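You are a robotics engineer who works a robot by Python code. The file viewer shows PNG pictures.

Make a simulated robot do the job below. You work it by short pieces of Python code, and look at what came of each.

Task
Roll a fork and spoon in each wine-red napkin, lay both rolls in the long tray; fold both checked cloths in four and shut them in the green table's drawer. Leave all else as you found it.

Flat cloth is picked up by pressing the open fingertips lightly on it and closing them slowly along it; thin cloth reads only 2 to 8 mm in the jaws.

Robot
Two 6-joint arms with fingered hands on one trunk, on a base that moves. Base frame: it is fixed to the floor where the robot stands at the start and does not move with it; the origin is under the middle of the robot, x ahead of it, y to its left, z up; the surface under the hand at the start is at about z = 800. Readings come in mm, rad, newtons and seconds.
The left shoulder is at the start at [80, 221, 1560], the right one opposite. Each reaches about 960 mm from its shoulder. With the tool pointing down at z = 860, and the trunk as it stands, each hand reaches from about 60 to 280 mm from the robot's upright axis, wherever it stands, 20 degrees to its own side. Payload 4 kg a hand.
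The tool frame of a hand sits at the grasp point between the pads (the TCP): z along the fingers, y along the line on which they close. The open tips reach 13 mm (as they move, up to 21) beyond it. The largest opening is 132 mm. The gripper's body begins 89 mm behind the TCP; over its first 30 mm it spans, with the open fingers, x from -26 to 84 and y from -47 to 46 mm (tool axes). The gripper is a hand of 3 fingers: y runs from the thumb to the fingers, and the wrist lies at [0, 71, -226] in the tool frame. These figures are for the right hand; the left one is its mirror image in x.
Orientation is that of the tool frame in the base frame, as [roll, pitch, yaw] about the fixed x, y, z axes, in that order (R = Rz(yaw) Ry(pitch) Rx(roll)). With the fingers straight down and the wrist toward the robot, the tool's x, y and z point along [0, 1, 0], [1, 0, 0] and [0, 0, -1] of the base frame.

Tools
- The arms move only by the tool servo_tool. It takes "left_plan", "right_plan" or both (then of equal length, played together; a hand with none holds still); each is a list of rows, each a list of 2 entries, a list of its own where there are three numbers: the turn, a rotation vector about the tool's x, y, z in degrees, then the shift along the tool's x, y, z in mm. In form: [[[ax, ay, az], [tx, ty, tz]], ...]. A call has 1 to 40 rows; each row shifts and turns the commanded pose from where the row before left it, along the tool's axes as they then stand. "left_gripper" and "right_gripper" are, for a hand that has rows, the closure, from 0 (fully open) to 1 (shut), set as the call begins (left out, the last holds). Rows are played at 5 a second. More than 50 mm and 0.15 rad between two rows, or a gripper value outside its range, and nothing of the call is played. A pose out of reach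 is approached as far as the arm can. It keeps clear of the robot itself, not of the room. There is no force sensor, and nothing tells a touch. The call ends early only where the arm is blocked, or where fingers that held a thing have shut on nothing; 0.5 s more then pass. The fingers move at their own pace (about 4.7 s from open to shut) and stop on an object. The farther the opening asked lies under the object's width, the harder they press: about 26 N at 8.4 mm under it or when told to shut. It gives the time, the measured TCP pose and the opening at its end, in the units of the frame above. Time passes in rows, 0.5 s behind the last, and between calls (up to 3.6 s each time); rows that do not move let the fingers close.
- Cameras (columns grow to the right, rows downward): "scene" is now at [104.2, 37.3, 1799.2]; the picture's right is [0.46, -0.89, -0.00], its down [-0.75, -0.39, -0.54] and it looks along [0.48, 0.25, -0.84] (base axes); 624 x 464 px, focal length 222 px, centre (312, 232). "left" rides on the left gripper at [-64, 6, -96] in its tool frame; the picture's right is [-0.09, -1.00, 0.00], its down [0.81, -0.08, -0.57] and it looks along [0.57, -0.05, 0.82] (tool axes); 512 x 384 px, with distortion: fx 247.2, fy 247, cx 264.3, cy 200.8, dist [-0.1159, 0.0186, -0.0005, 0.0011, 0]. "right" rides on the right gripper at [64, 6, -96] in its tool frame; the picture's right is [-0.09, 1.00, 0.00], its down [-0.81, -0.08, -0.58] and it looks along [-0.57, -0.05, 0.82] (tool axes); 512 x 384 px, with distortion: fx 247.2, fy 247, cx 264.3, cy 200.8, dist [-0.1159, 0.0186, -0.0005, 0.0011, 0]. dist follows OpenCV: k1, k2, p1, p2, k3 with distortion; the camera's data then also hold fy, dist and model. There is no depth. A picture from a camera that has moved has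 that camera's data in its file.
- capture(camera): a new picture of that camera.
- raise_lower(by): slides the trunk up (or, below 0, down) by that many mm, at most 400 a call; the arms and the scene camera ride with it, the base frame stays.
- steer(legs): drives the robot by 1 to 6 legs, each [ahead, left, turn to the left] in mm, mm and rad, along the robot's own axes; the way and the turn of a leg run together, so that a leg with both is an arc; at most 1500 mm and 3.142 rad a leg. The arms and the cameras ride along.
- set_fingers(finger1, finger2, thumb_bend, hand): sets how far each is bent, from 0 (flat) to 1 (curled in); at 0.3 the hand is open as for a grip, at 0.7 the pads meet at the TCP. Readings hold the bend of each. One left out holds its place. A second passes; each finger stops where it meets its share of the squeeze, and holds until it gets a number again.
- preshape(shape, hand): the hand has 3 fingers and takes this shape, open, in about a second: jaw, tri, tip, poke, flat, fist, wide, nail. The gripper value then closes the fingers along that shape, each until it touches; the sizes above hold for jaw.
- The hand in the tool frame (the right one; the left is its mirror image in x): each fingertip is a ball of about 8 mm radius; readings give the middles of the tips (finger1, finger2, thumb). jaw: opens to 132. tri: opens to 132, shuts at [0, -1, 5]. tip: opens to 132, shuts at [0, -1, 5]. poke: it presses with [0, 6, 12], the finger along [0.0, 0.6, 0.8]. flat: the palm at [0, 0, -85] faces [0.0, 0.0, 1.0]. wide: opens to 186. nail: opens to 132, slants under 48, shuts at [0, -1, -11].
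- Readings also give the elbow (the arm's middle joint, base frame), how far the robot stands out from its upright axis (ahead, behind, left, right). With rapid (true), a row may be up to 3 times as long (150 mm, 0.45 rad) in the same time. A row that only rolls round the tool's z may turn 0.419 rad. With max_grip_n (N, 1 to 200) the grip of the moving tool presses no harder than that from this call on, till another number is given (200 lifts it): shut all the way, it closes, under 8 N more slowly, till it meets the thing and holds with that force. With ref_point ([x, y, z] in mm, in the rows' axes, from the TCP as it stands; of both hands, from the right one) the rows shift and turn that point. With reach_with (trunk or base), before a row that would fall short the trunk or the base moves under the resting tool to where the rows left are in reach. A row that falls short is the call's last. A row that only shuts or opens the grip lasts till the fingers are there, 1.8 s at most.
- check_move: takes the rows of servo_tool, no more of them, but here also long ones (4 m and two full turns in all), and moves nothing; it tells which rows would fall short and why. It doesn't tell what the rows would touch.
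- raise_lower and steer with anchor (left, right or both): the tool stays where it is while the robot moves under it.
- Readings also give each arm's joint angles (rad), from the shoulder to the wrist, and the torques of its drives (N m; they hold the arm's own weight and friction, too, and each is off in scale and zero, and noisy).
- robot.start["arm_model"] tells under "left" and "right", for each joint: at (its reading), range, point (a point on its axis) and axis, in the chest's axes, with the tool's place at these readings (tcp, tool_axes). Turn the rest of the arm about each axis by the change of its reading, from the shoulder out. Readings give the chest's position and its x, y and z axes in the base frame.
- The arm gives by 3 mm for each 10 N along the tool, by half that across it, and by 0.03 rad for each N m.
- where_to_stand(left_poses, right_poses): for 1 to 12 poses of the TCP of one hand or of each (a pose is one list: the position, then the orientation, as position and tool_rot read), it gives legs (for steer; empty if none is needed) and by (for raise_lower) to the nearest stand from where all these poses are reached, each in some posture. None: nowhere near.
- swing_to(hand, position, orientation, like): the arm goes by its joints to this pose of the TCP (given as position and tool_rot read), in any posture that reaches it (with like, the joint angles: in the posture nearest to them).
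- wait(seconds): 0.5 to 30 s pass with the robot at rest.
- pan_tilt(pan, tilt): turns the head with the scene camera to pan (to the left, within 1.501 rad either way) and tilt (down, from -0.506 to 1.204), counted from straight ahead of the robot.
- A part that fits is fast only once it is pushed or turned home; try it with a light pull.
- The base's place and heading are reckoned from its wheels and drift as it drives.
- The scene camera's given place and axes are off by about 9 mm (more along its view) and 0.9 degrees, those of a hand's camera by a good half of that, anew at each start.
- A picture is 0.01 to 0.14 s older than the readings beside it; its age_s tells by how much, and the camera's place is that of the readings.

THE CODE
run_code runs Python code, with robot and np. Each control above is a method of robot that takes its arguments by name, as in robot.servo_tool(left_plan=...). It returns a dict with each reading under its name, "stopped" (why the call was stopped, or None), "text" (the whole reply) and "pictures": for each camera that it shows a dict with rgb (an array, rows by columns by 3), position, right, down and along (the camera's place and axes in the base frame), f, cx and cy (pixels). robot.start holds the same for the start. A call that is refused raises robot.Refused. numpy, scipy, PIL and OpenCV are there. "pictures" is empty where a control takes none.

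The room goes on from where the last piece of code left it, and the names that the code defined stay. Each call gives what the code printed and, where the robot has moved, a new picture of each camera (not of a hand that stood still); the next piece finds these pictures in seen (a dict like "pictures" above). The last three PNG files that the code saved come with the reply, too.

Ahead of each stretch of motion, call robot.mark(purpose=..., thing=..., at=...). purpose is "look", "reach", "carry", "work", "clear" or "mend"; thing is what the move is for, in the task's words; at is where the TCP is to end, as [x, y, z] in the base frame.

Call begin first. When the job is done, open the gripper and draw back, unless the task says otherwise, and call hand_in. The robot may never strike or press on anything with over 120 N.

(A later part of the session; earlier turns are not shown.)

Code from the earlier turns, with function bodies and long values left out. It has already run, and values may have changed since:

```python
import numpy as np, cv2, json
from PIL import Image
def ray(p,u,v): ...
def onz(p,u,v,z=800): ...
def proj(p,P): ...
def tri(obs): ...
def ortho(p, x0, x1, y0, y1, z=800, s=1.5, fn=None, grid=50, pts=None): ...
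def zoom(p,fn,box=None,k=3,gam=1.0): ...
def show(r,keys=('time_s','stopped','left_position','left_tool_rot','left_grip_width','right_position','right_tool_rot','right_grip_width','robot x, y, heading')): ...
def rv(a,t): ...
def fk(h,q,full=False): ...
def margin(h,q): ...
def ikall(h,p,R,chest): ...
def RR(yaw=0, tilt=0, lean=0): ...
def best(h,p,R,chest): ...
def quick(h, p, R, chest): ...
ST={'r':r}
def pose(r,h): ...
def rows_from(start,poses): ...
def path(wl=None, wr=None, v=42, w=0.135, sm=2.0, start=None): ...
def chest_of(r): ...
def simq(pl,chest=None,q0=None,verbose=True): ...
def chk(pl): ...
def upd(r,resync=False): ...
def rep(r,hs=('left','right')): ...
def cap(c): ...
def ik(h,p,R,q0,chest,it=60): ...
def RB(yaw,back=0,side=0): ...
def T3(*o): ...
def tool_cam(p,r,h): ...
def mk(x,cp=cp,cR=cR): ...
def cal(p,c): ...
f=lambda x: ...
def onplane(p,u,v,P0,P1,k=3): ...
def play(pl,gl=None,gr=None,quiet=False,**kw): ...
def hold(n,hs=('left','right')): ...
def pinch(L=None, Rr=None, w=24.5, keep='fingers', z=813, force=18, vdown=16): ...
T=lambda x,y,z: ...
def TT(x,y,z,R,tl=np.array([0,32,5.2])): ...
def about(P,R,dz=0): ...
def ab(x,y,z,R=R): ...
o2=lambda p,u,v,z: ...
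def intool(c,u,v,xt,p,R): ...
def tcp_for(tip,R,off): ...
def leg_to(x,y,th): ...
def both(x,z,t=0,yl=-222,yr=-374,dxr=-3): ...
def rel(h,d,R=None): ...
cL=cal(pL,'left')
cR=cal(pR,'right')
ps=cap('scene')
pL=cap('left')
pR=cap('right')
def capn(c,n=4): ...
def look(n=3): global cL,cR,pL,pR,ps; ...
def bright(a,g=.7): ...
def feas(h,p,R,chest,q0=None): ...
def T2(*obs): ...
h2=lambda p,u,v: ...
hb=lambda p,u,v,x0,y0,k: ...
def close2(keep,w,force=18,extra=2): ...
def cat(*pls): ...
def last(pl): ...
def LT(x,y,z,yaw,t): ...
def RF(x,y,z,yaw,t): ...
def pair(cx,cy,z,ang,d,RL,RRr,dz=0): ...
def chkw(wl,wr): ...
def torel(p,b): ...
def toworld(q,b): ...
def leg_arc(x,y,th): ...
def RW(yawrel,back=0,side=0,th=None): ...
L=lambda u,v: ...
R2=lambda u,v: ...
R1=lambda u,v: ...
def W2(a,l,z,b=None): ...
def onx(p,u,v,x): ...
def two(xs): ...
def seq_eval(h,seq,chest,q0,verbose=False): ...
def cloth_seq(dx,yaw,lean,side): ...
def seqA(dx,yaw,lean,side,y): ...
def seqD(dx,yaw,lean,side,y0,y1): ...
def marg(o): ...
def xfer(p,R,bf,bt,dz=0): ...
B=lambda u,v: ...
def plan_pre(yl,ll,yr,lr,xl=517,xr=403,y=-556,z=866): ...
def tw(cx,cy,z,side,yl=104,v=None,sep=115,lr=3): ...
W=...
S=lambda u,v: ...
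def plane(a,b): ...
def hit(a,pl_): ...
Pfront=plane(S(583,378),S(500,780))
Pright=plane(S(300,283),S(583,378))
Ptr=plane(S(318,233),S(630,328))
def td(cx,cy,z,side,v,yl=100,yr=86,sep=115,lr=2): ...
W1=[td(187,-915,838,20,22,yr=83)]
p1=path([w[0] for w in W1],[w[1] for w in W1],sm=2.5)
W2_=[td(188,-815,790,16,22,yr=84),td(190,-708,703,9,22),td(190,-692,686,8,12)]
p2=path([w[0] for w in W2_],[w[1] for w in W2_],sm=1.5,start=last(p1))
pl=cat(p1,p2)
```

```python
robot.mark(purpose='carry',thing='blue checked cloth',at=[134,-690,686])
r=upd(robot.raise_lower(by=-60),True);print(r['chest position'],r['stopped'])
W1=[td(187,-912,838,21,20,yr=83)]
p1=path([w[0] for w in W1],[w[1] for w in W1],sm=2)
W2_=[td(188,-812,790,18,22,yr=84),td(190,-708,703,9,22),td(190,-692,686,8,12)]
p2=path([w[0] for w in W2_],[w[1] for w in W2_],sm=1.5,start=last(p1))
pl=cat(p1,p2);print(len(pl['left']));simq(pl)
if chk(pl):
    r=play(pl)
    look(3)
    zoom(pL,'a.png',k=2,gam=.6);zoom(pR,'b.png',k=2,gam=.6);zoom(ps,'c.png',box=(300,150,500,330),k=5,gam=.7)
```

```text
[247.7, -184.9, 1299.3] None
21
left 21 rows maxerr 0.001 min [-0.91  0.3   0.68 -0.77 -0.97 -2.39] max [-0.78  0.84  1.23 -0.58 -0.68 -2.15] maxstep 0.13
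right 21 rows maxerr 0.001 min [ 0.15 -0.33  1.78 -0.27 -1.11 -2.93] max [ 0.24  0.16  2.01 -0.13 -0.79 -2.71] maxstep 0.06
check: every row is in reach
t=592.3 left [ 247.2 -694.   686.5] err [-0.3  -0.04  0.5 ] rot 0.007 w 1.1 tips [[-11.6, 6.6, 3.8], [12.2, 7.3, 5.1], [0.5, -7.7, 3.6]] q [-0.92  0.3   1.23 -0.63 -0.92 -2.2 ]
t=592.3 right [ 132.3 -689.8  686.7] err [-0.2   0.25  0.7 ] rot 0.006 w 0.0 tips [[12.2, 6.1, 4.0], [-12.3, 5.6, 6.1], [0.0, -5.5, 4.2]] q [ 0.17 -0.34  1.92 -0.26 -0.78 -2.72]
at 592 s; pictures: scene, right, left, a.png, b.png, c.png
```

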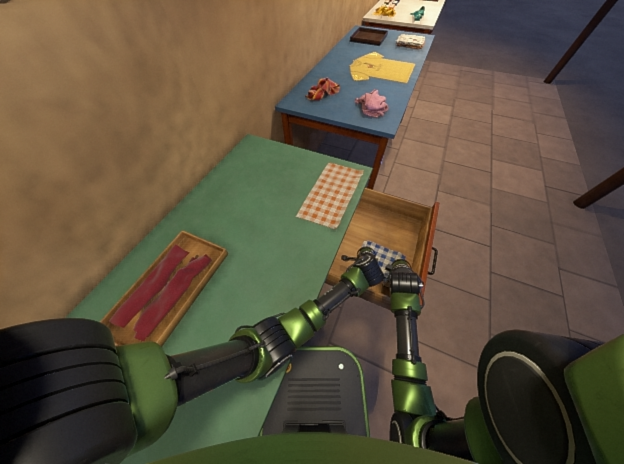

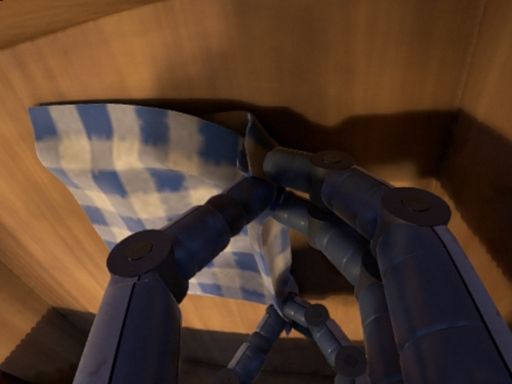

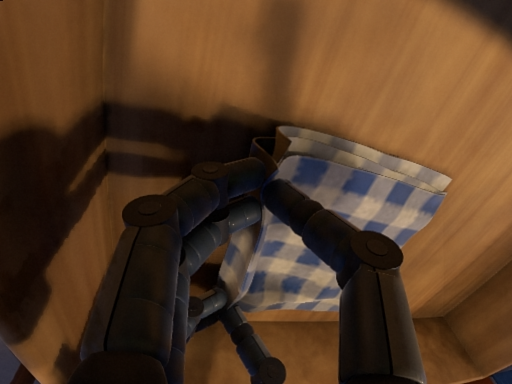

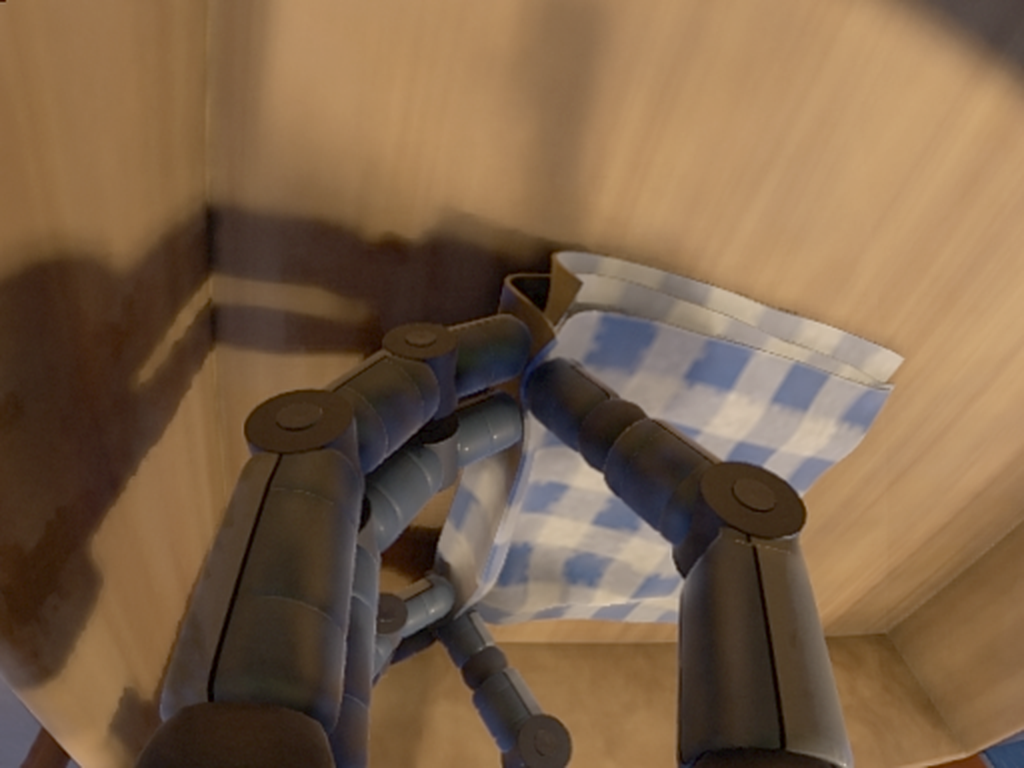

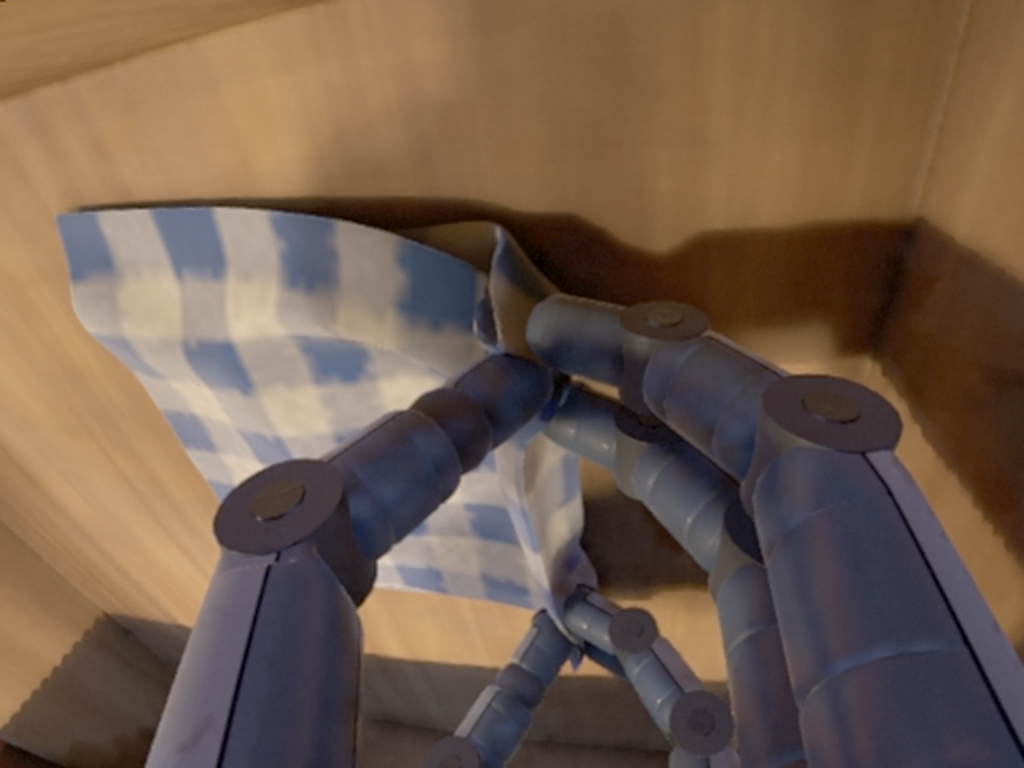

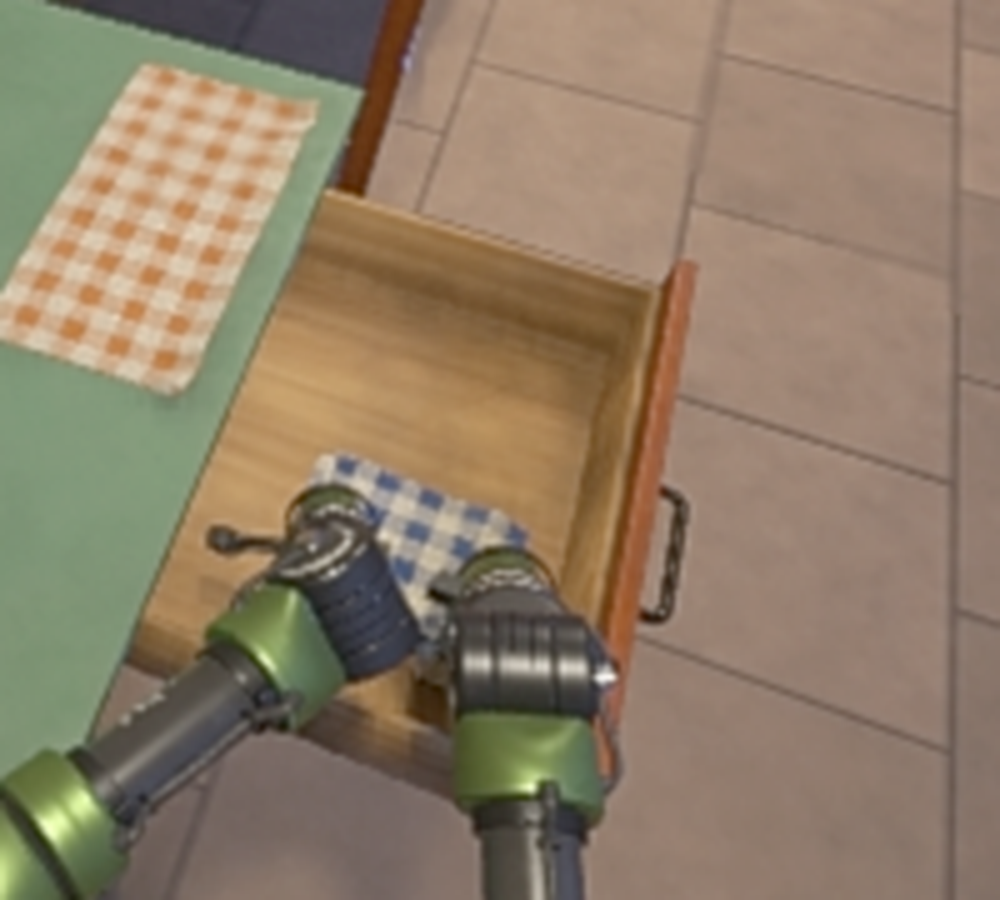

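```python
look(8)
zoom(pL,'a.png',box=(235,105,465,225),k=5,gam=.7);zoom(pR,'b.png',box=(15,85,290,200),k=4,gam=.5)
a=ortho(cL,80,330,-900,-650,z=655,s=3.6,grid=20);Image.fromarray(bright(a,.7)).save('c.png')
```

```text
at 592 s; pictures: a.png, b.png, c.png
```

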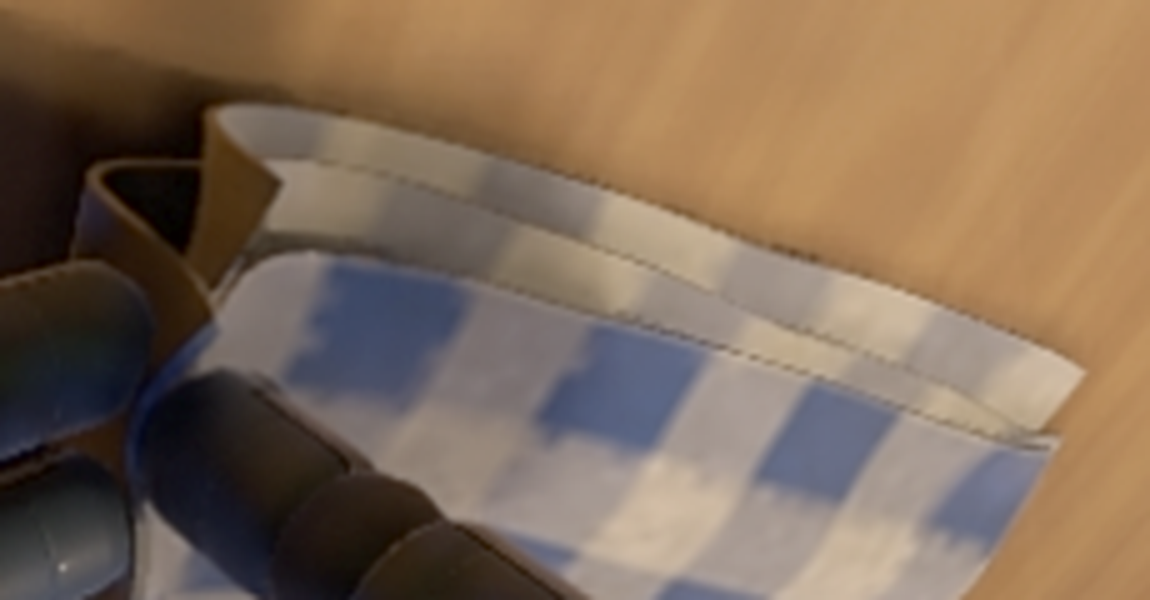

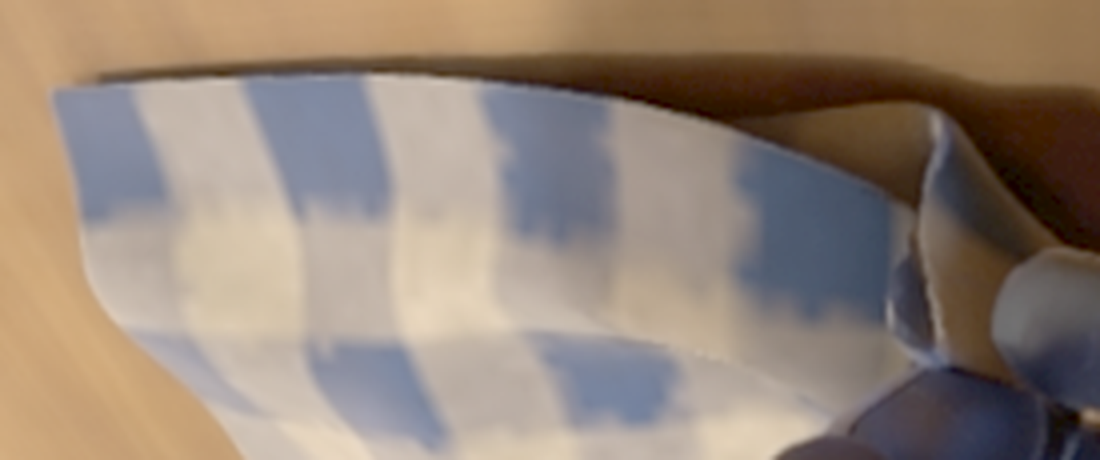

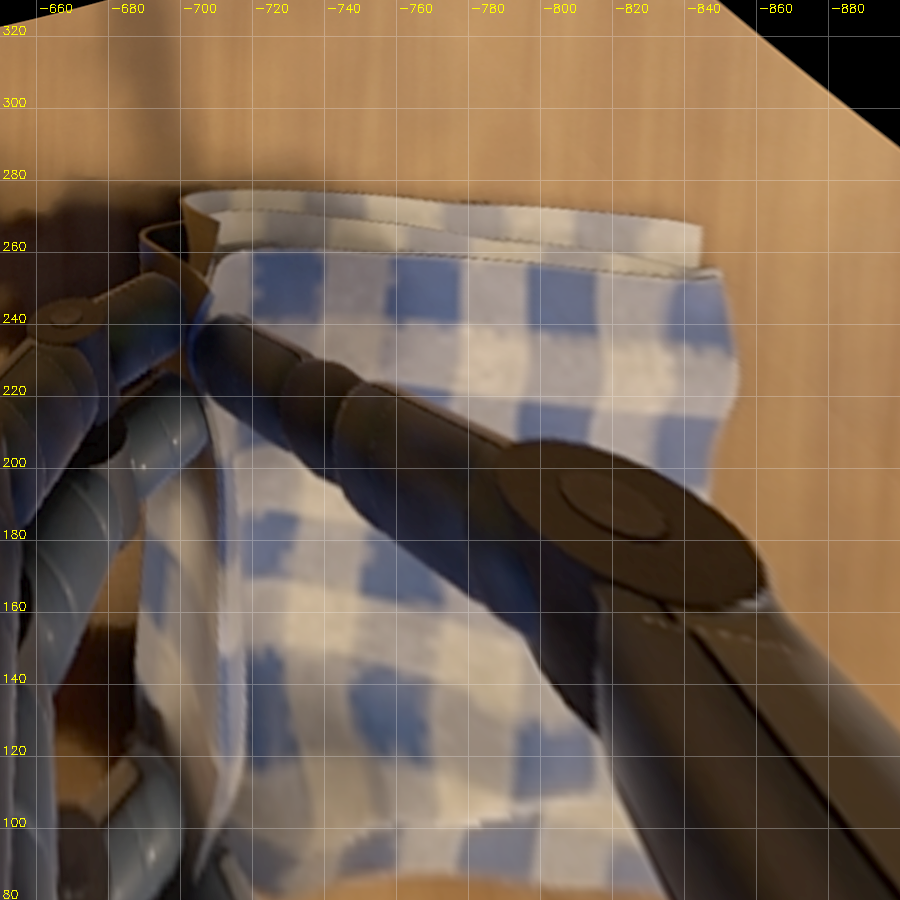

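```python
robot.mark(purpose='clear',thing='blue checked cloth',at=[150,-700,880])
W=[td(190,-685,684,6,4)]
p0=path([w[0] for w in W],[w[1] for w in W],sm=1);p0=cat(p0,{h:[p0[h][-1]]*2 for h in p0})
W=[td(190,-682,720,6,12),td(195,-690,800,8,30),td(215,-715,872,10,34,yl=104,sep=125)]
p1=path([w[0] for w in W],[w[1] for w in W],sm=1.5,start=last(p0))
pl=cat(p0,p1);simq(pl)
if chk(pl):
    r=play(pl,gl=0.74,gr=0.74)
    look(3)
    zoom(pL,'a.png',k=2,gam=.6);zoom(pR,'b.png',k=2,gam=.6)
    a=ortho(cL,30,330,-930,-600,z=657,s=3,grid=20);Image.fromarray(bright(a,.7)).save('c.png')
```

```text
left 15 rows maxerr 0.001 min [-0.91  0.28  1.22 -0.61 -1.32 -2.48] max [-0.85  0.36  1.67 -0.51 -0.92 -2.21] maxstep 0.07
right 15 rows maxerr 0.001 min [ 0.09 -0.33  1.91 -0.27 -1.32 -2.81] max [ 0.15 -0.17  2.33 -0.23 -0.79 -2.72] maxstep 0.08
check: every row is in reach
t=596.6 left [ 278.5 -716.8  872.1] err [1.   0.33 0.1 ] rot 0.002 w 35.6 tips [[-11.2, 25.5, 4.4], [11.9, 24.7, 4.8], [-0.8, -26.9, 3.3]] q [-0.86  0.36  1.68 -0.51 -1.33 -2.48]
t=596.6 right [ 152.9 -712.3  872.5] err [0.4  0.58 0.5 ] rot 0.005 w 34.5 tips [[12.1, 25.0, 4.3], [-12.2, 25.2, 5.2], [0.0, -26.5, 4.1]] q [ 0.1  -0.18  2.34 -0.25 -1.32 -2.82]
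at 597 s; pictures: scene, right, left, a.png, b.png, c.png
```

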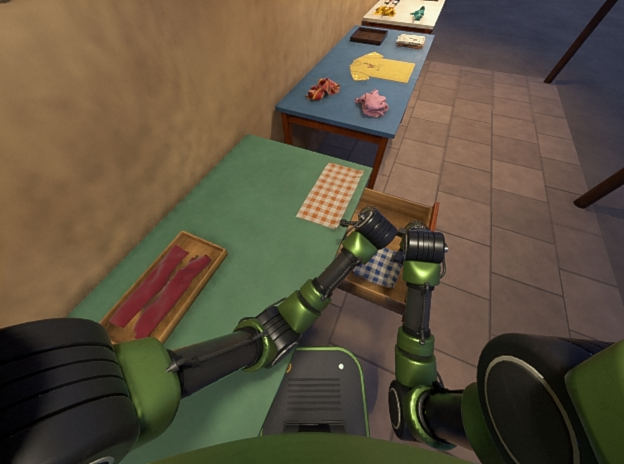

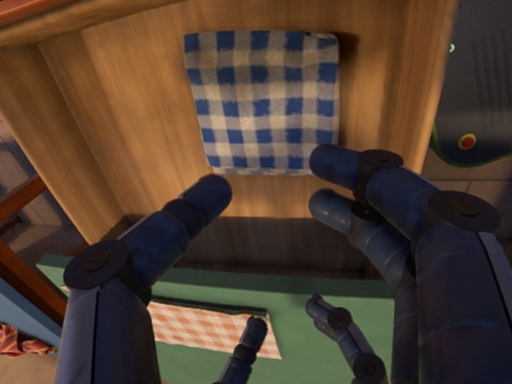

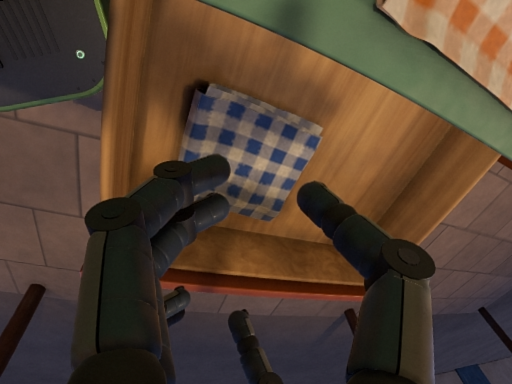

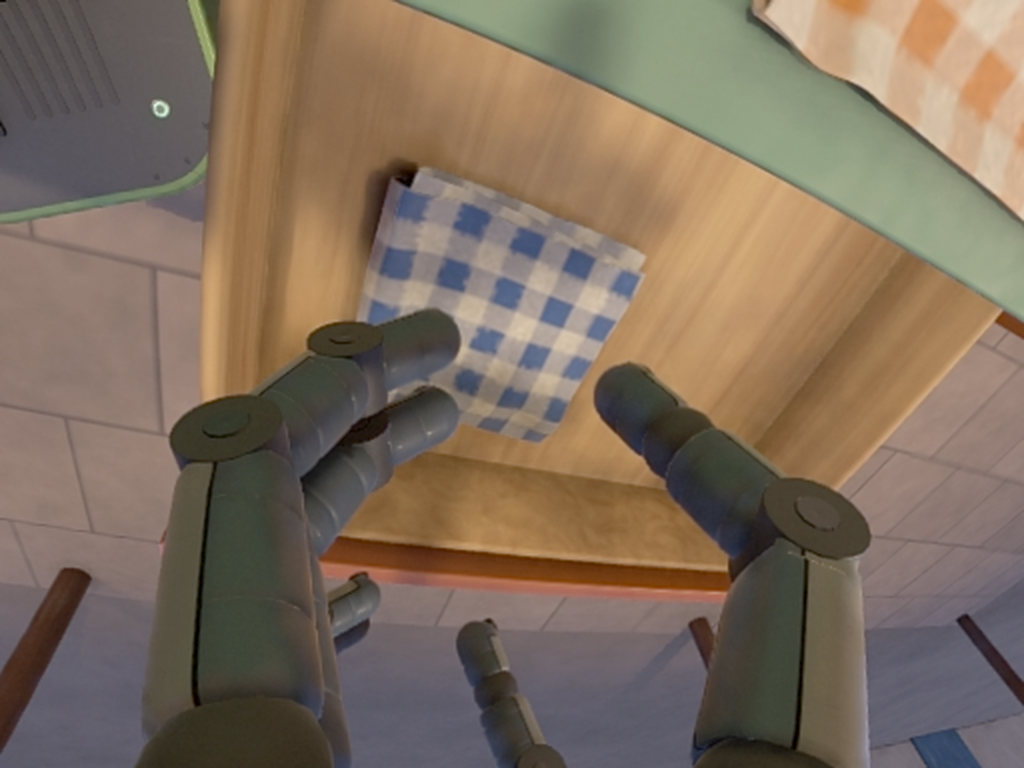

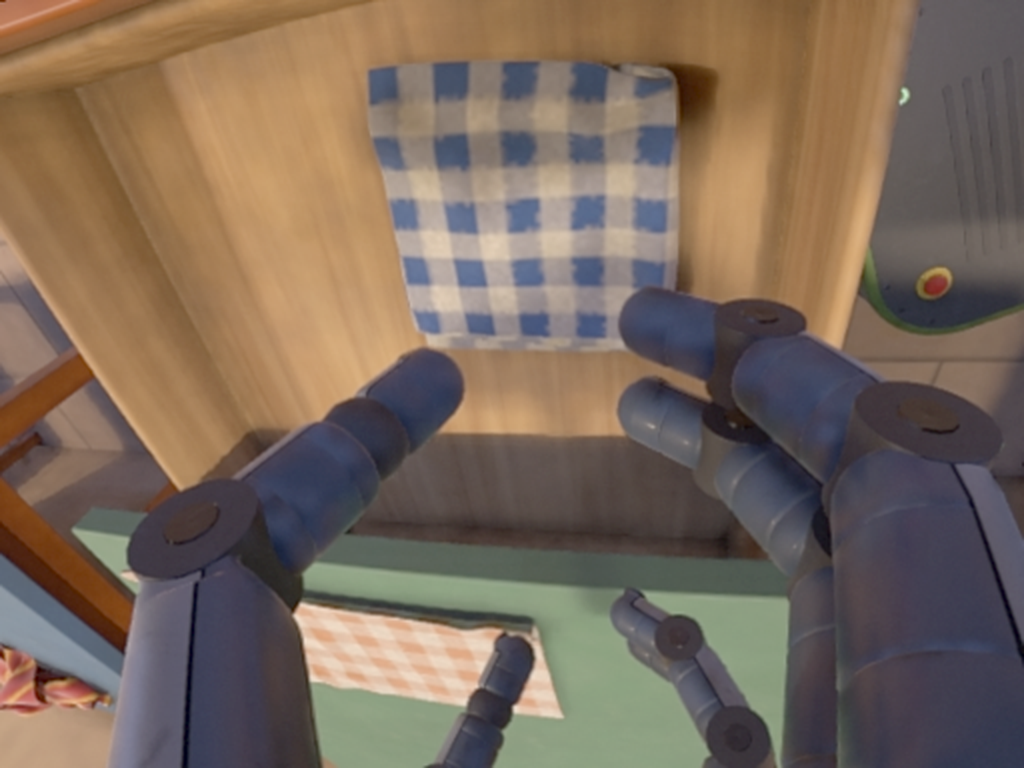

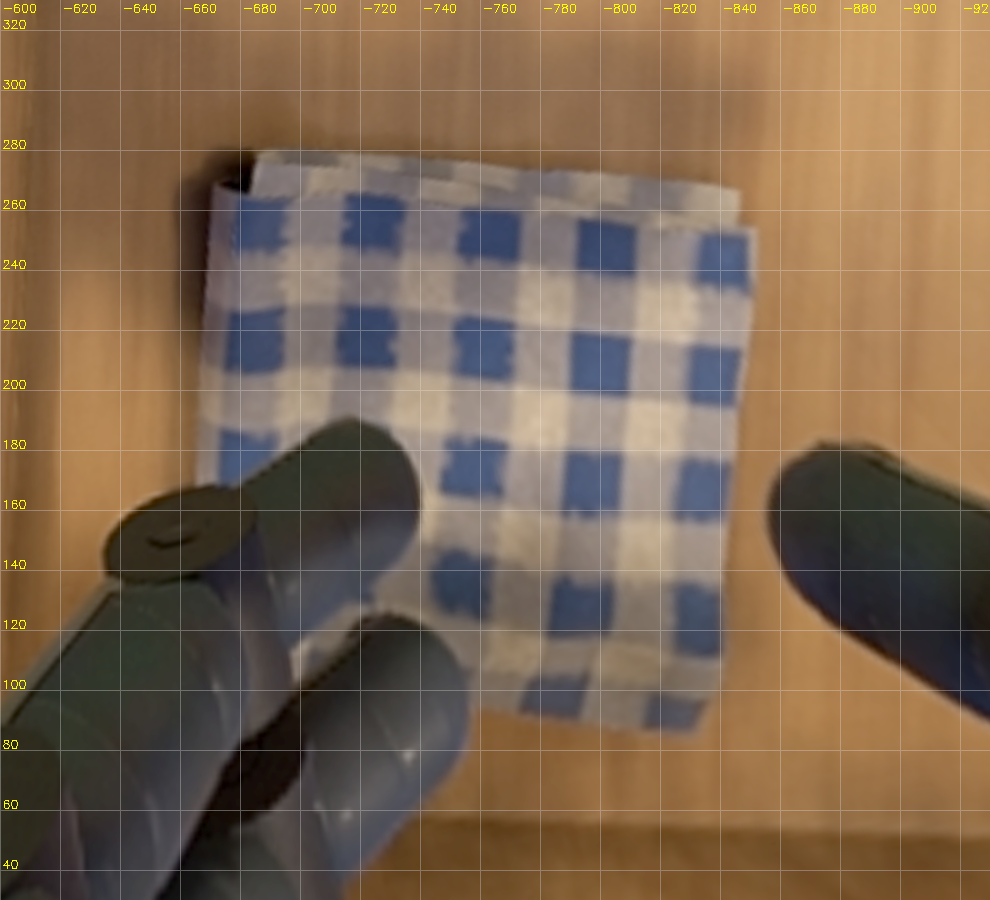

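```python
D_=np.array([233,-345,np.radians(-68)]);b=np.array(ST['r']['robot x, y, heading'])
tl=xfer((527,-938,868),RB(106,0),D_,b);tr=xfer((408,-936,868),RB(88,3),D_,b)
robot.mark(purpose='reach',thing='orange checked cloth',at=[408,-936,868])
pl=path([tl],[tr],v=42,sm=2)
if chk(pl):
    r=play(pl)
    lg=leg_arc(*D_);print(lg)
    r=upd(robot.steer(legs=[lg]),True);show(r)
    look(3)
    a=ortho(cL,340,600,-1080,-800,z=805,s=3.4,grid=20);Image.fromarray(bright(a,.7)).save('a.png')
    a=ortho(cR,340,600,-1080,-800,z=805,s=3.4,grid=20);Image.fromarray(bright(a,.7)).save('b.png')
    zoom(ps,'c.png',box=(260,150,500,380),k=4,gam=.7)
```

```text
check: every row is in reach
t=599.5 left [ 541.6 -774.7  868.9] err [1.8  0.25 0.9 ] rot 0.006 w 35.6 tips [[-11.2, 25.5, 4.4], [11.9, 24.7, 4.8], [-0.8, -26.9, 3.3]] q [-0.32  0.48  1.53 -0.14 -1.32 -2.94]
t=599.5 right [ 421.7 -772.6  867.9] err [ 0.9   0.21 -0.1 ] rot 0.005 w 34.5 tips [[12.1, 25.0, 4.3], [-12.2, 25.2, 5.2], [0.0, -26.5, 4.1]] q [-0.37  0.38  1.69 -0.45 -1.51 -2.43]
[146.5, -73.6, 0.0012]
{'time_s': 601.9, 'stopped': None, 'left_position': [528.9, -933.5, 868.8], 'left_tool_rot': [-3.138, -0.002, -2.855], 'left_grip_width': 35.6, 'right_position': [409.1, -932.1, 867.6], 'right_tool_rot': [3.14, 0.051, 3.105], 'right_grip_width': 34.5, 'robot x, y, heading': [234.7, -337.3, -1.18]}
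at 602 s; pictures: scene, right, left, a.png, b.png, c.png
```

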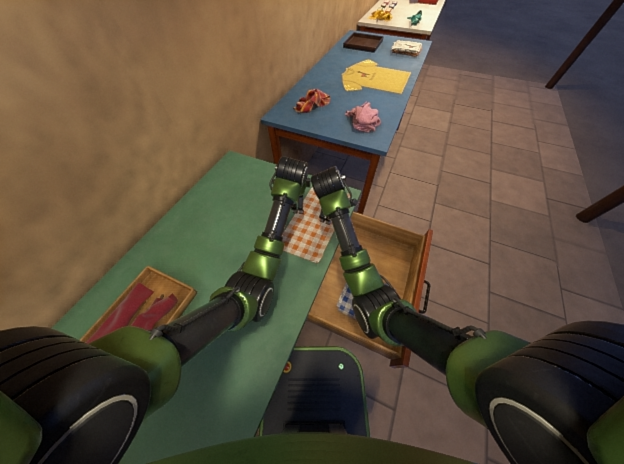

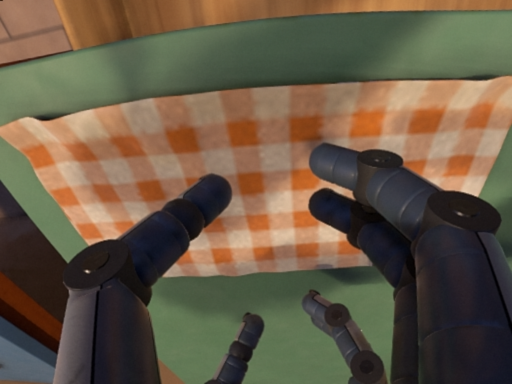

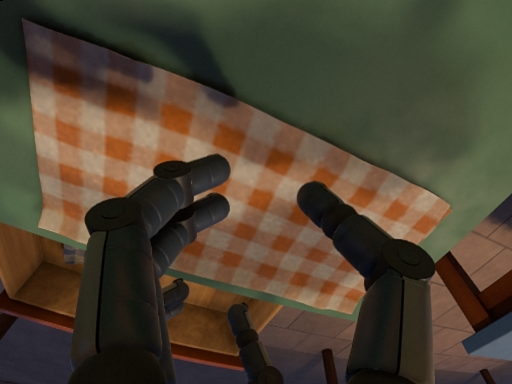

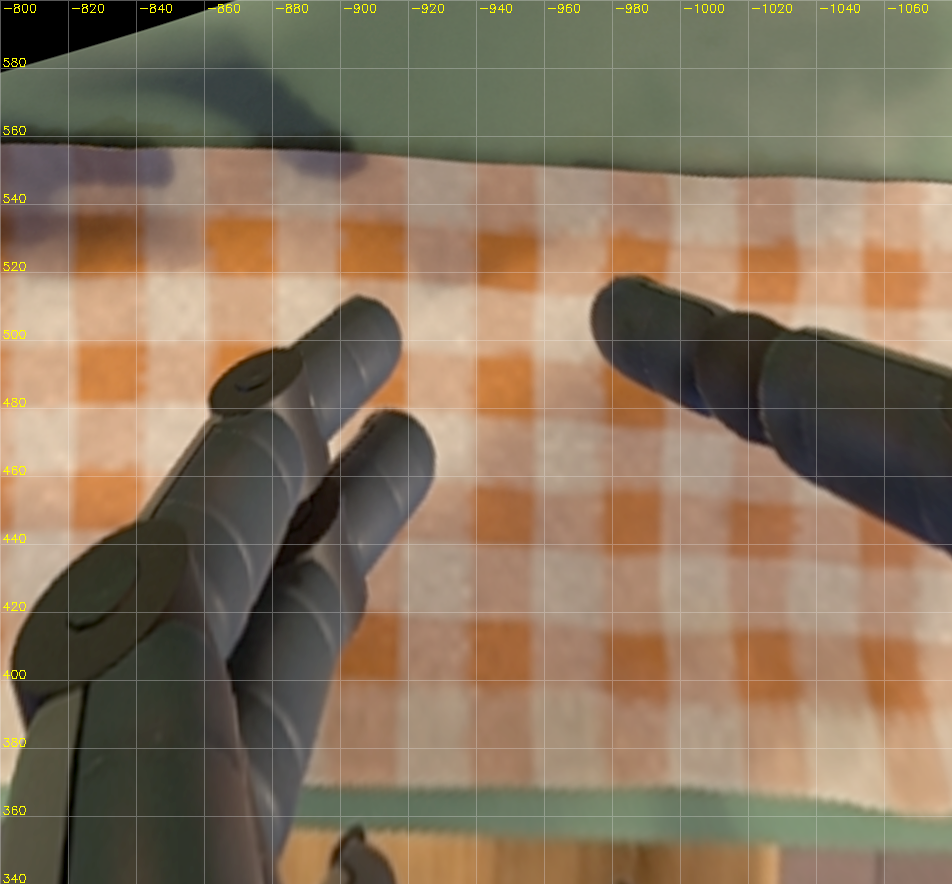

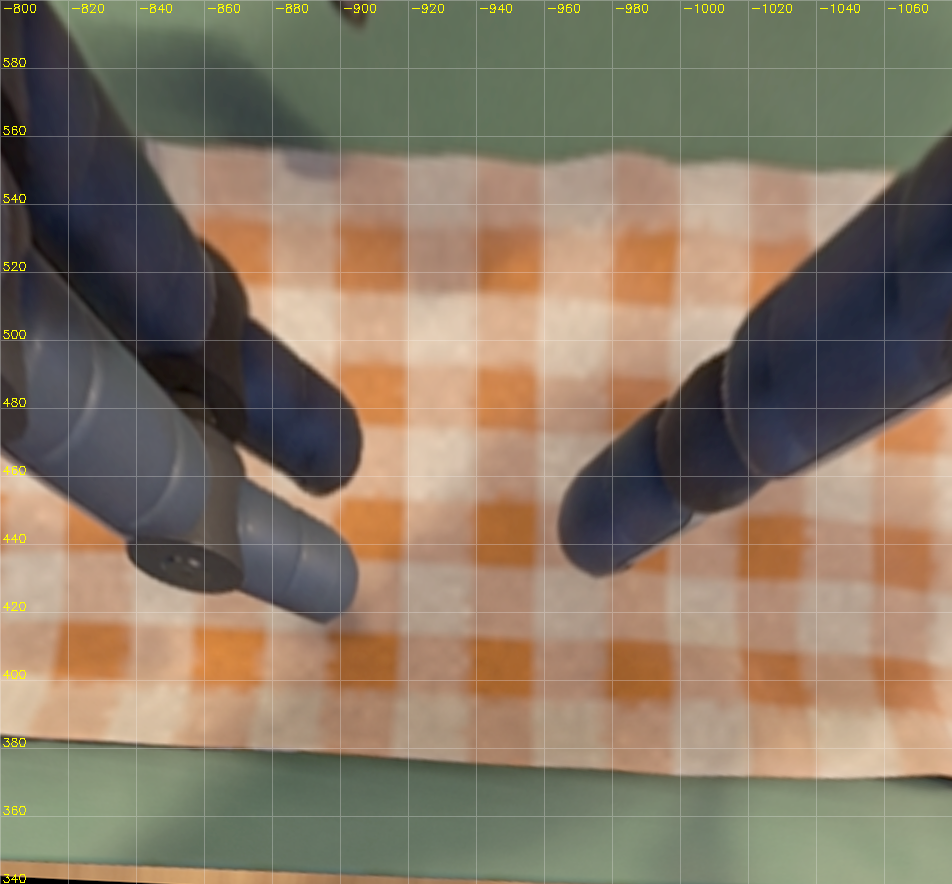

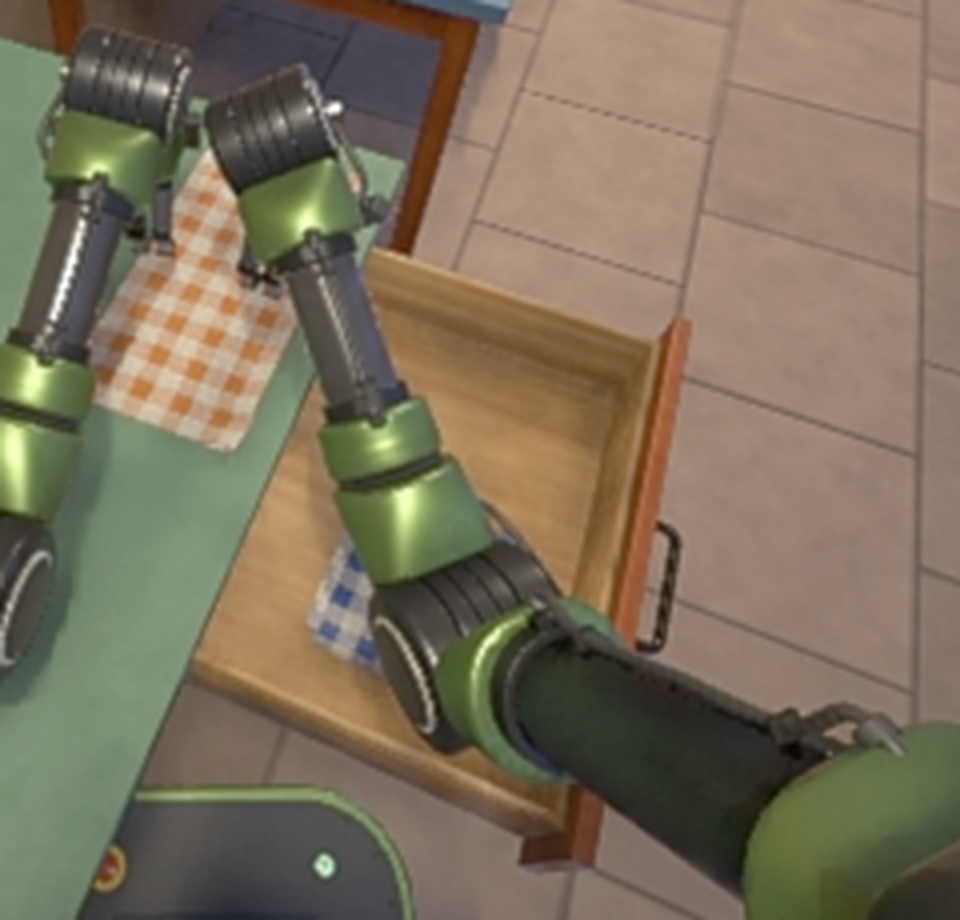

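```python
print(o2(cL,46,38,804),o2(cL,900,416,804),r['left_joint angles'])
for yl in (100,102,104,106): print(yl,feas('left',np.array([523,-940,812.]),RB(yl,0),chest_of(ST['r'])))
robot.mark(purpose='reach',thing='orange checked cloth',at=[406,-938,813])
Ra,Rb=RB(103,0),RB(88,2)
pl=path([([523,-940.3,830],RB(104,0)),([523,-940.3,812.8],Ra,7)],[([405.5,-938.3,830],Rb),([405.5,-938.3,812.8],Rb,7)],v=20,sm=1)
if chk(pl):
    r=play(pl)
    r=close2({'left':'none','right':'none'},35)
    look(2)
    zoom(pL,'a.png',k=2,gam=.7);zoom(pR,'b.png',k=2,gam=.7)
```

```text
[ 558.15 -764.98  804.  ] [  539.47 -1110.45   804.  ] [-0.318, 0.48, 0.0, 1.531, -0.14, -1.319, -2.943]
100 (array([-0.31,  0.46,  1.38, -0.06, -1.15, -3.  ]), np.float64(0.042))
102 (array([-0.31,  0.46,  1.38, -0.09, -1.15, -3.  ]), np.float64(0.0))
104 (array([-0.32,  0.46,  1.37, -0.12, -1.15, -2.96]), np.float64(0.0))
106 (array([-0.32,  0.47,  1.37, -0.15, -1.16, -2.92]), np.float64(0.0))
check: every row is in reach
t=603.6 left [ 522.9 -940.2  815.5] err [-0.1  0.1  2.7] rot 0.002 w 36.1 tips [[-11.2, 25.5, 4.4], [11.9, 24.7, 4.8], [-0.8, -26.9, 3.3]] q [-0.32  0.46  1.4  -0.11 -1.17 -2.98]
t=603.6 right [ 405.5 -938.3  815.6] err [0.  0.  2.8] rot 0.005 w 34.8 tips [[12.1, 25.0, 4.3], [-12.4, 26.1, 4.8], [0.0, -26.5, 4.1]] q [-0.36  0.35  1.57 -0.46 -1.38 -2.38]
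t=607.6 left [ 521.8 -940.6  815.7] err [-1.2 -0.3  2.9] rot 0.003 w 0.7 tips [[-12.4, 5.5, 5.0], [11.0, 5.0, 6.5], [0.4, -11.9, 4.0]] q [-0.32  0.46  1.4  -0.11 -1.17 -2.98]
t=607.6 right [ 406.5 -938.3  816.2] err [1.  0.  3.4] rot 0.006 w 0.0 tips [[11.9, 6.8, 5.3], [-11.4, 4.8, 6.2], [-0.1, -10.8, 4.2]] q [-0.36  0.35  1.57 -0.46 -1.38 -2.38]
at 608 s; pictures: scene, right, left, a.png, b.png
```

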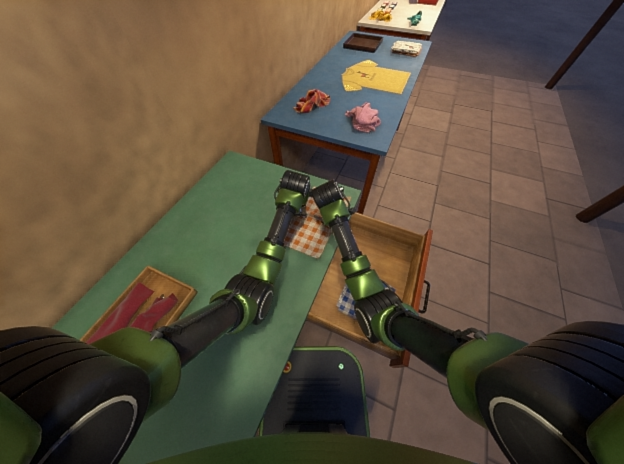

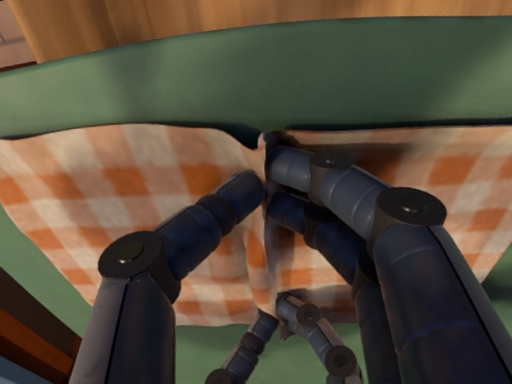

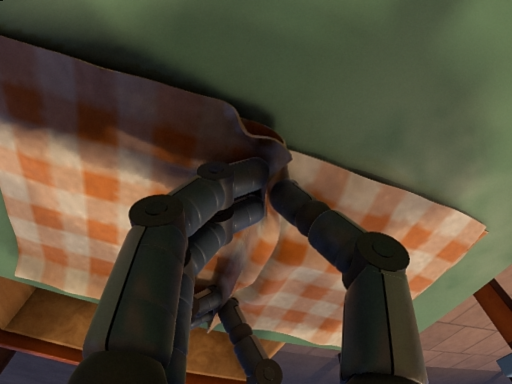

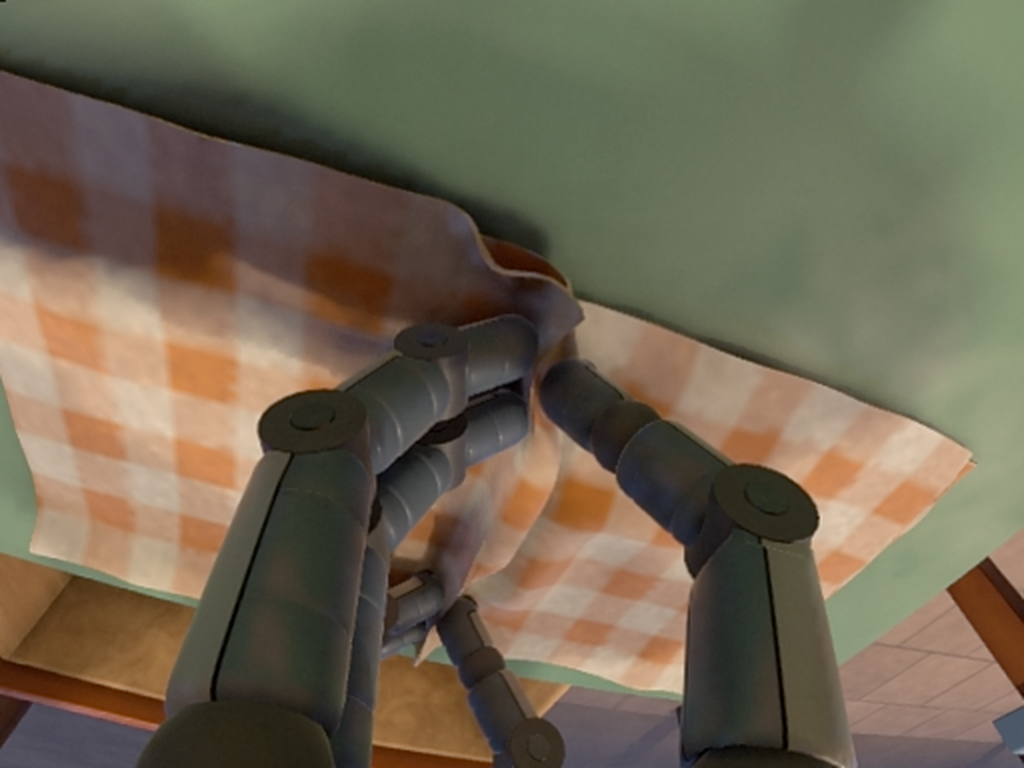

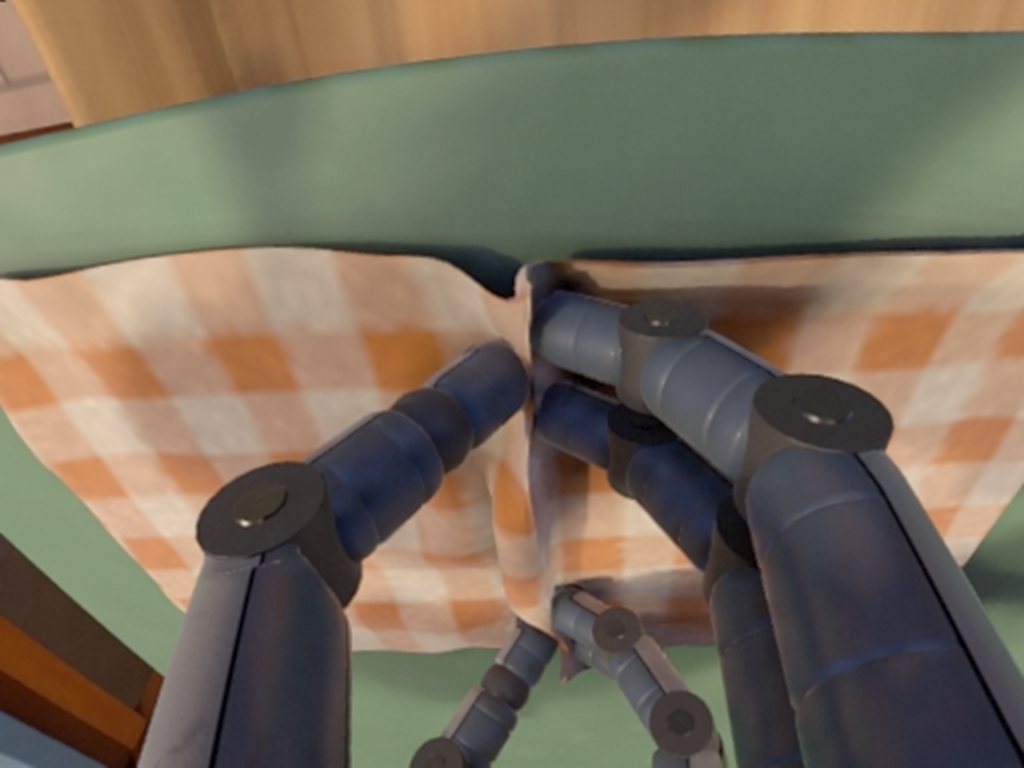

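```python
robot.mark(purpose='work',thing='orange checked cloth',at=[126,-1025,870])
W=[tw(464,-940,900,4,107,24,sep=117),tw(455,-950,1003,12,107,28,sep=117),tw(330,-975,1003,14,104,34,sep=117),tw(200,-1000,975,14,101,34,sep=117),td(184,-1020,880,13,26,yr=85,sep=117)]
pl=path([w[0] for w in W],[w[1] for w in W],sm=2.5);print(len(pl['left']));simq(pl)
if chk(pl):
    r=play(pl)
    look(1)
    zoom(pL,'a.png',k=2,gam=.7);zoom(pR,'b.png',k=2,gam=.7);zoom(ps,'c.png',box=(280,170,480,380),k=4,gam=.7)
```

```text
22
left 22 rows maxerr 0.001 min [-0.78  0.47  1.06 -0.5  -1.42 -2.98] max [-0.32  0.73  1.73 -0.11 -1.   -2.47] maxstep 0.08
right 22 rows maxerr 0.001 min [-0.38  0.16  1.55 -0.55 -1.62 -2.94] max [ 0.23  0.46  2.16 -0.15 -1.22 -2.38] maxstep 0.08
check: every row is in reach
t=612.5 left [  240.2 -1022.2   880. ] err [-2.3  -0.21  0.  ] rot 0.003 w 0.7 tips [[-12.4, 5.5, 5.0], [11.0, 5.0, 6.5], [0.4, -11.9, 4.0]] q [-0.79  0.72  1.08 -0.5  -1.01 -2.47]
t=612.5 right [  124.2 -1018.3   880.4] err [-1.3  -0.29  0.4 ] rot 0.002 w 0.0 tips [[11.9, 6.8, 5.3], [-11.4, 4.8, 6.2], [-0.1, -10.8, 4.2]] q [ 0.23  0.15  1.99 -0.16 -1.23 -2.9 ]
at 613 s; pictures: scene, right, left, a.png, b.png, c.png
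```

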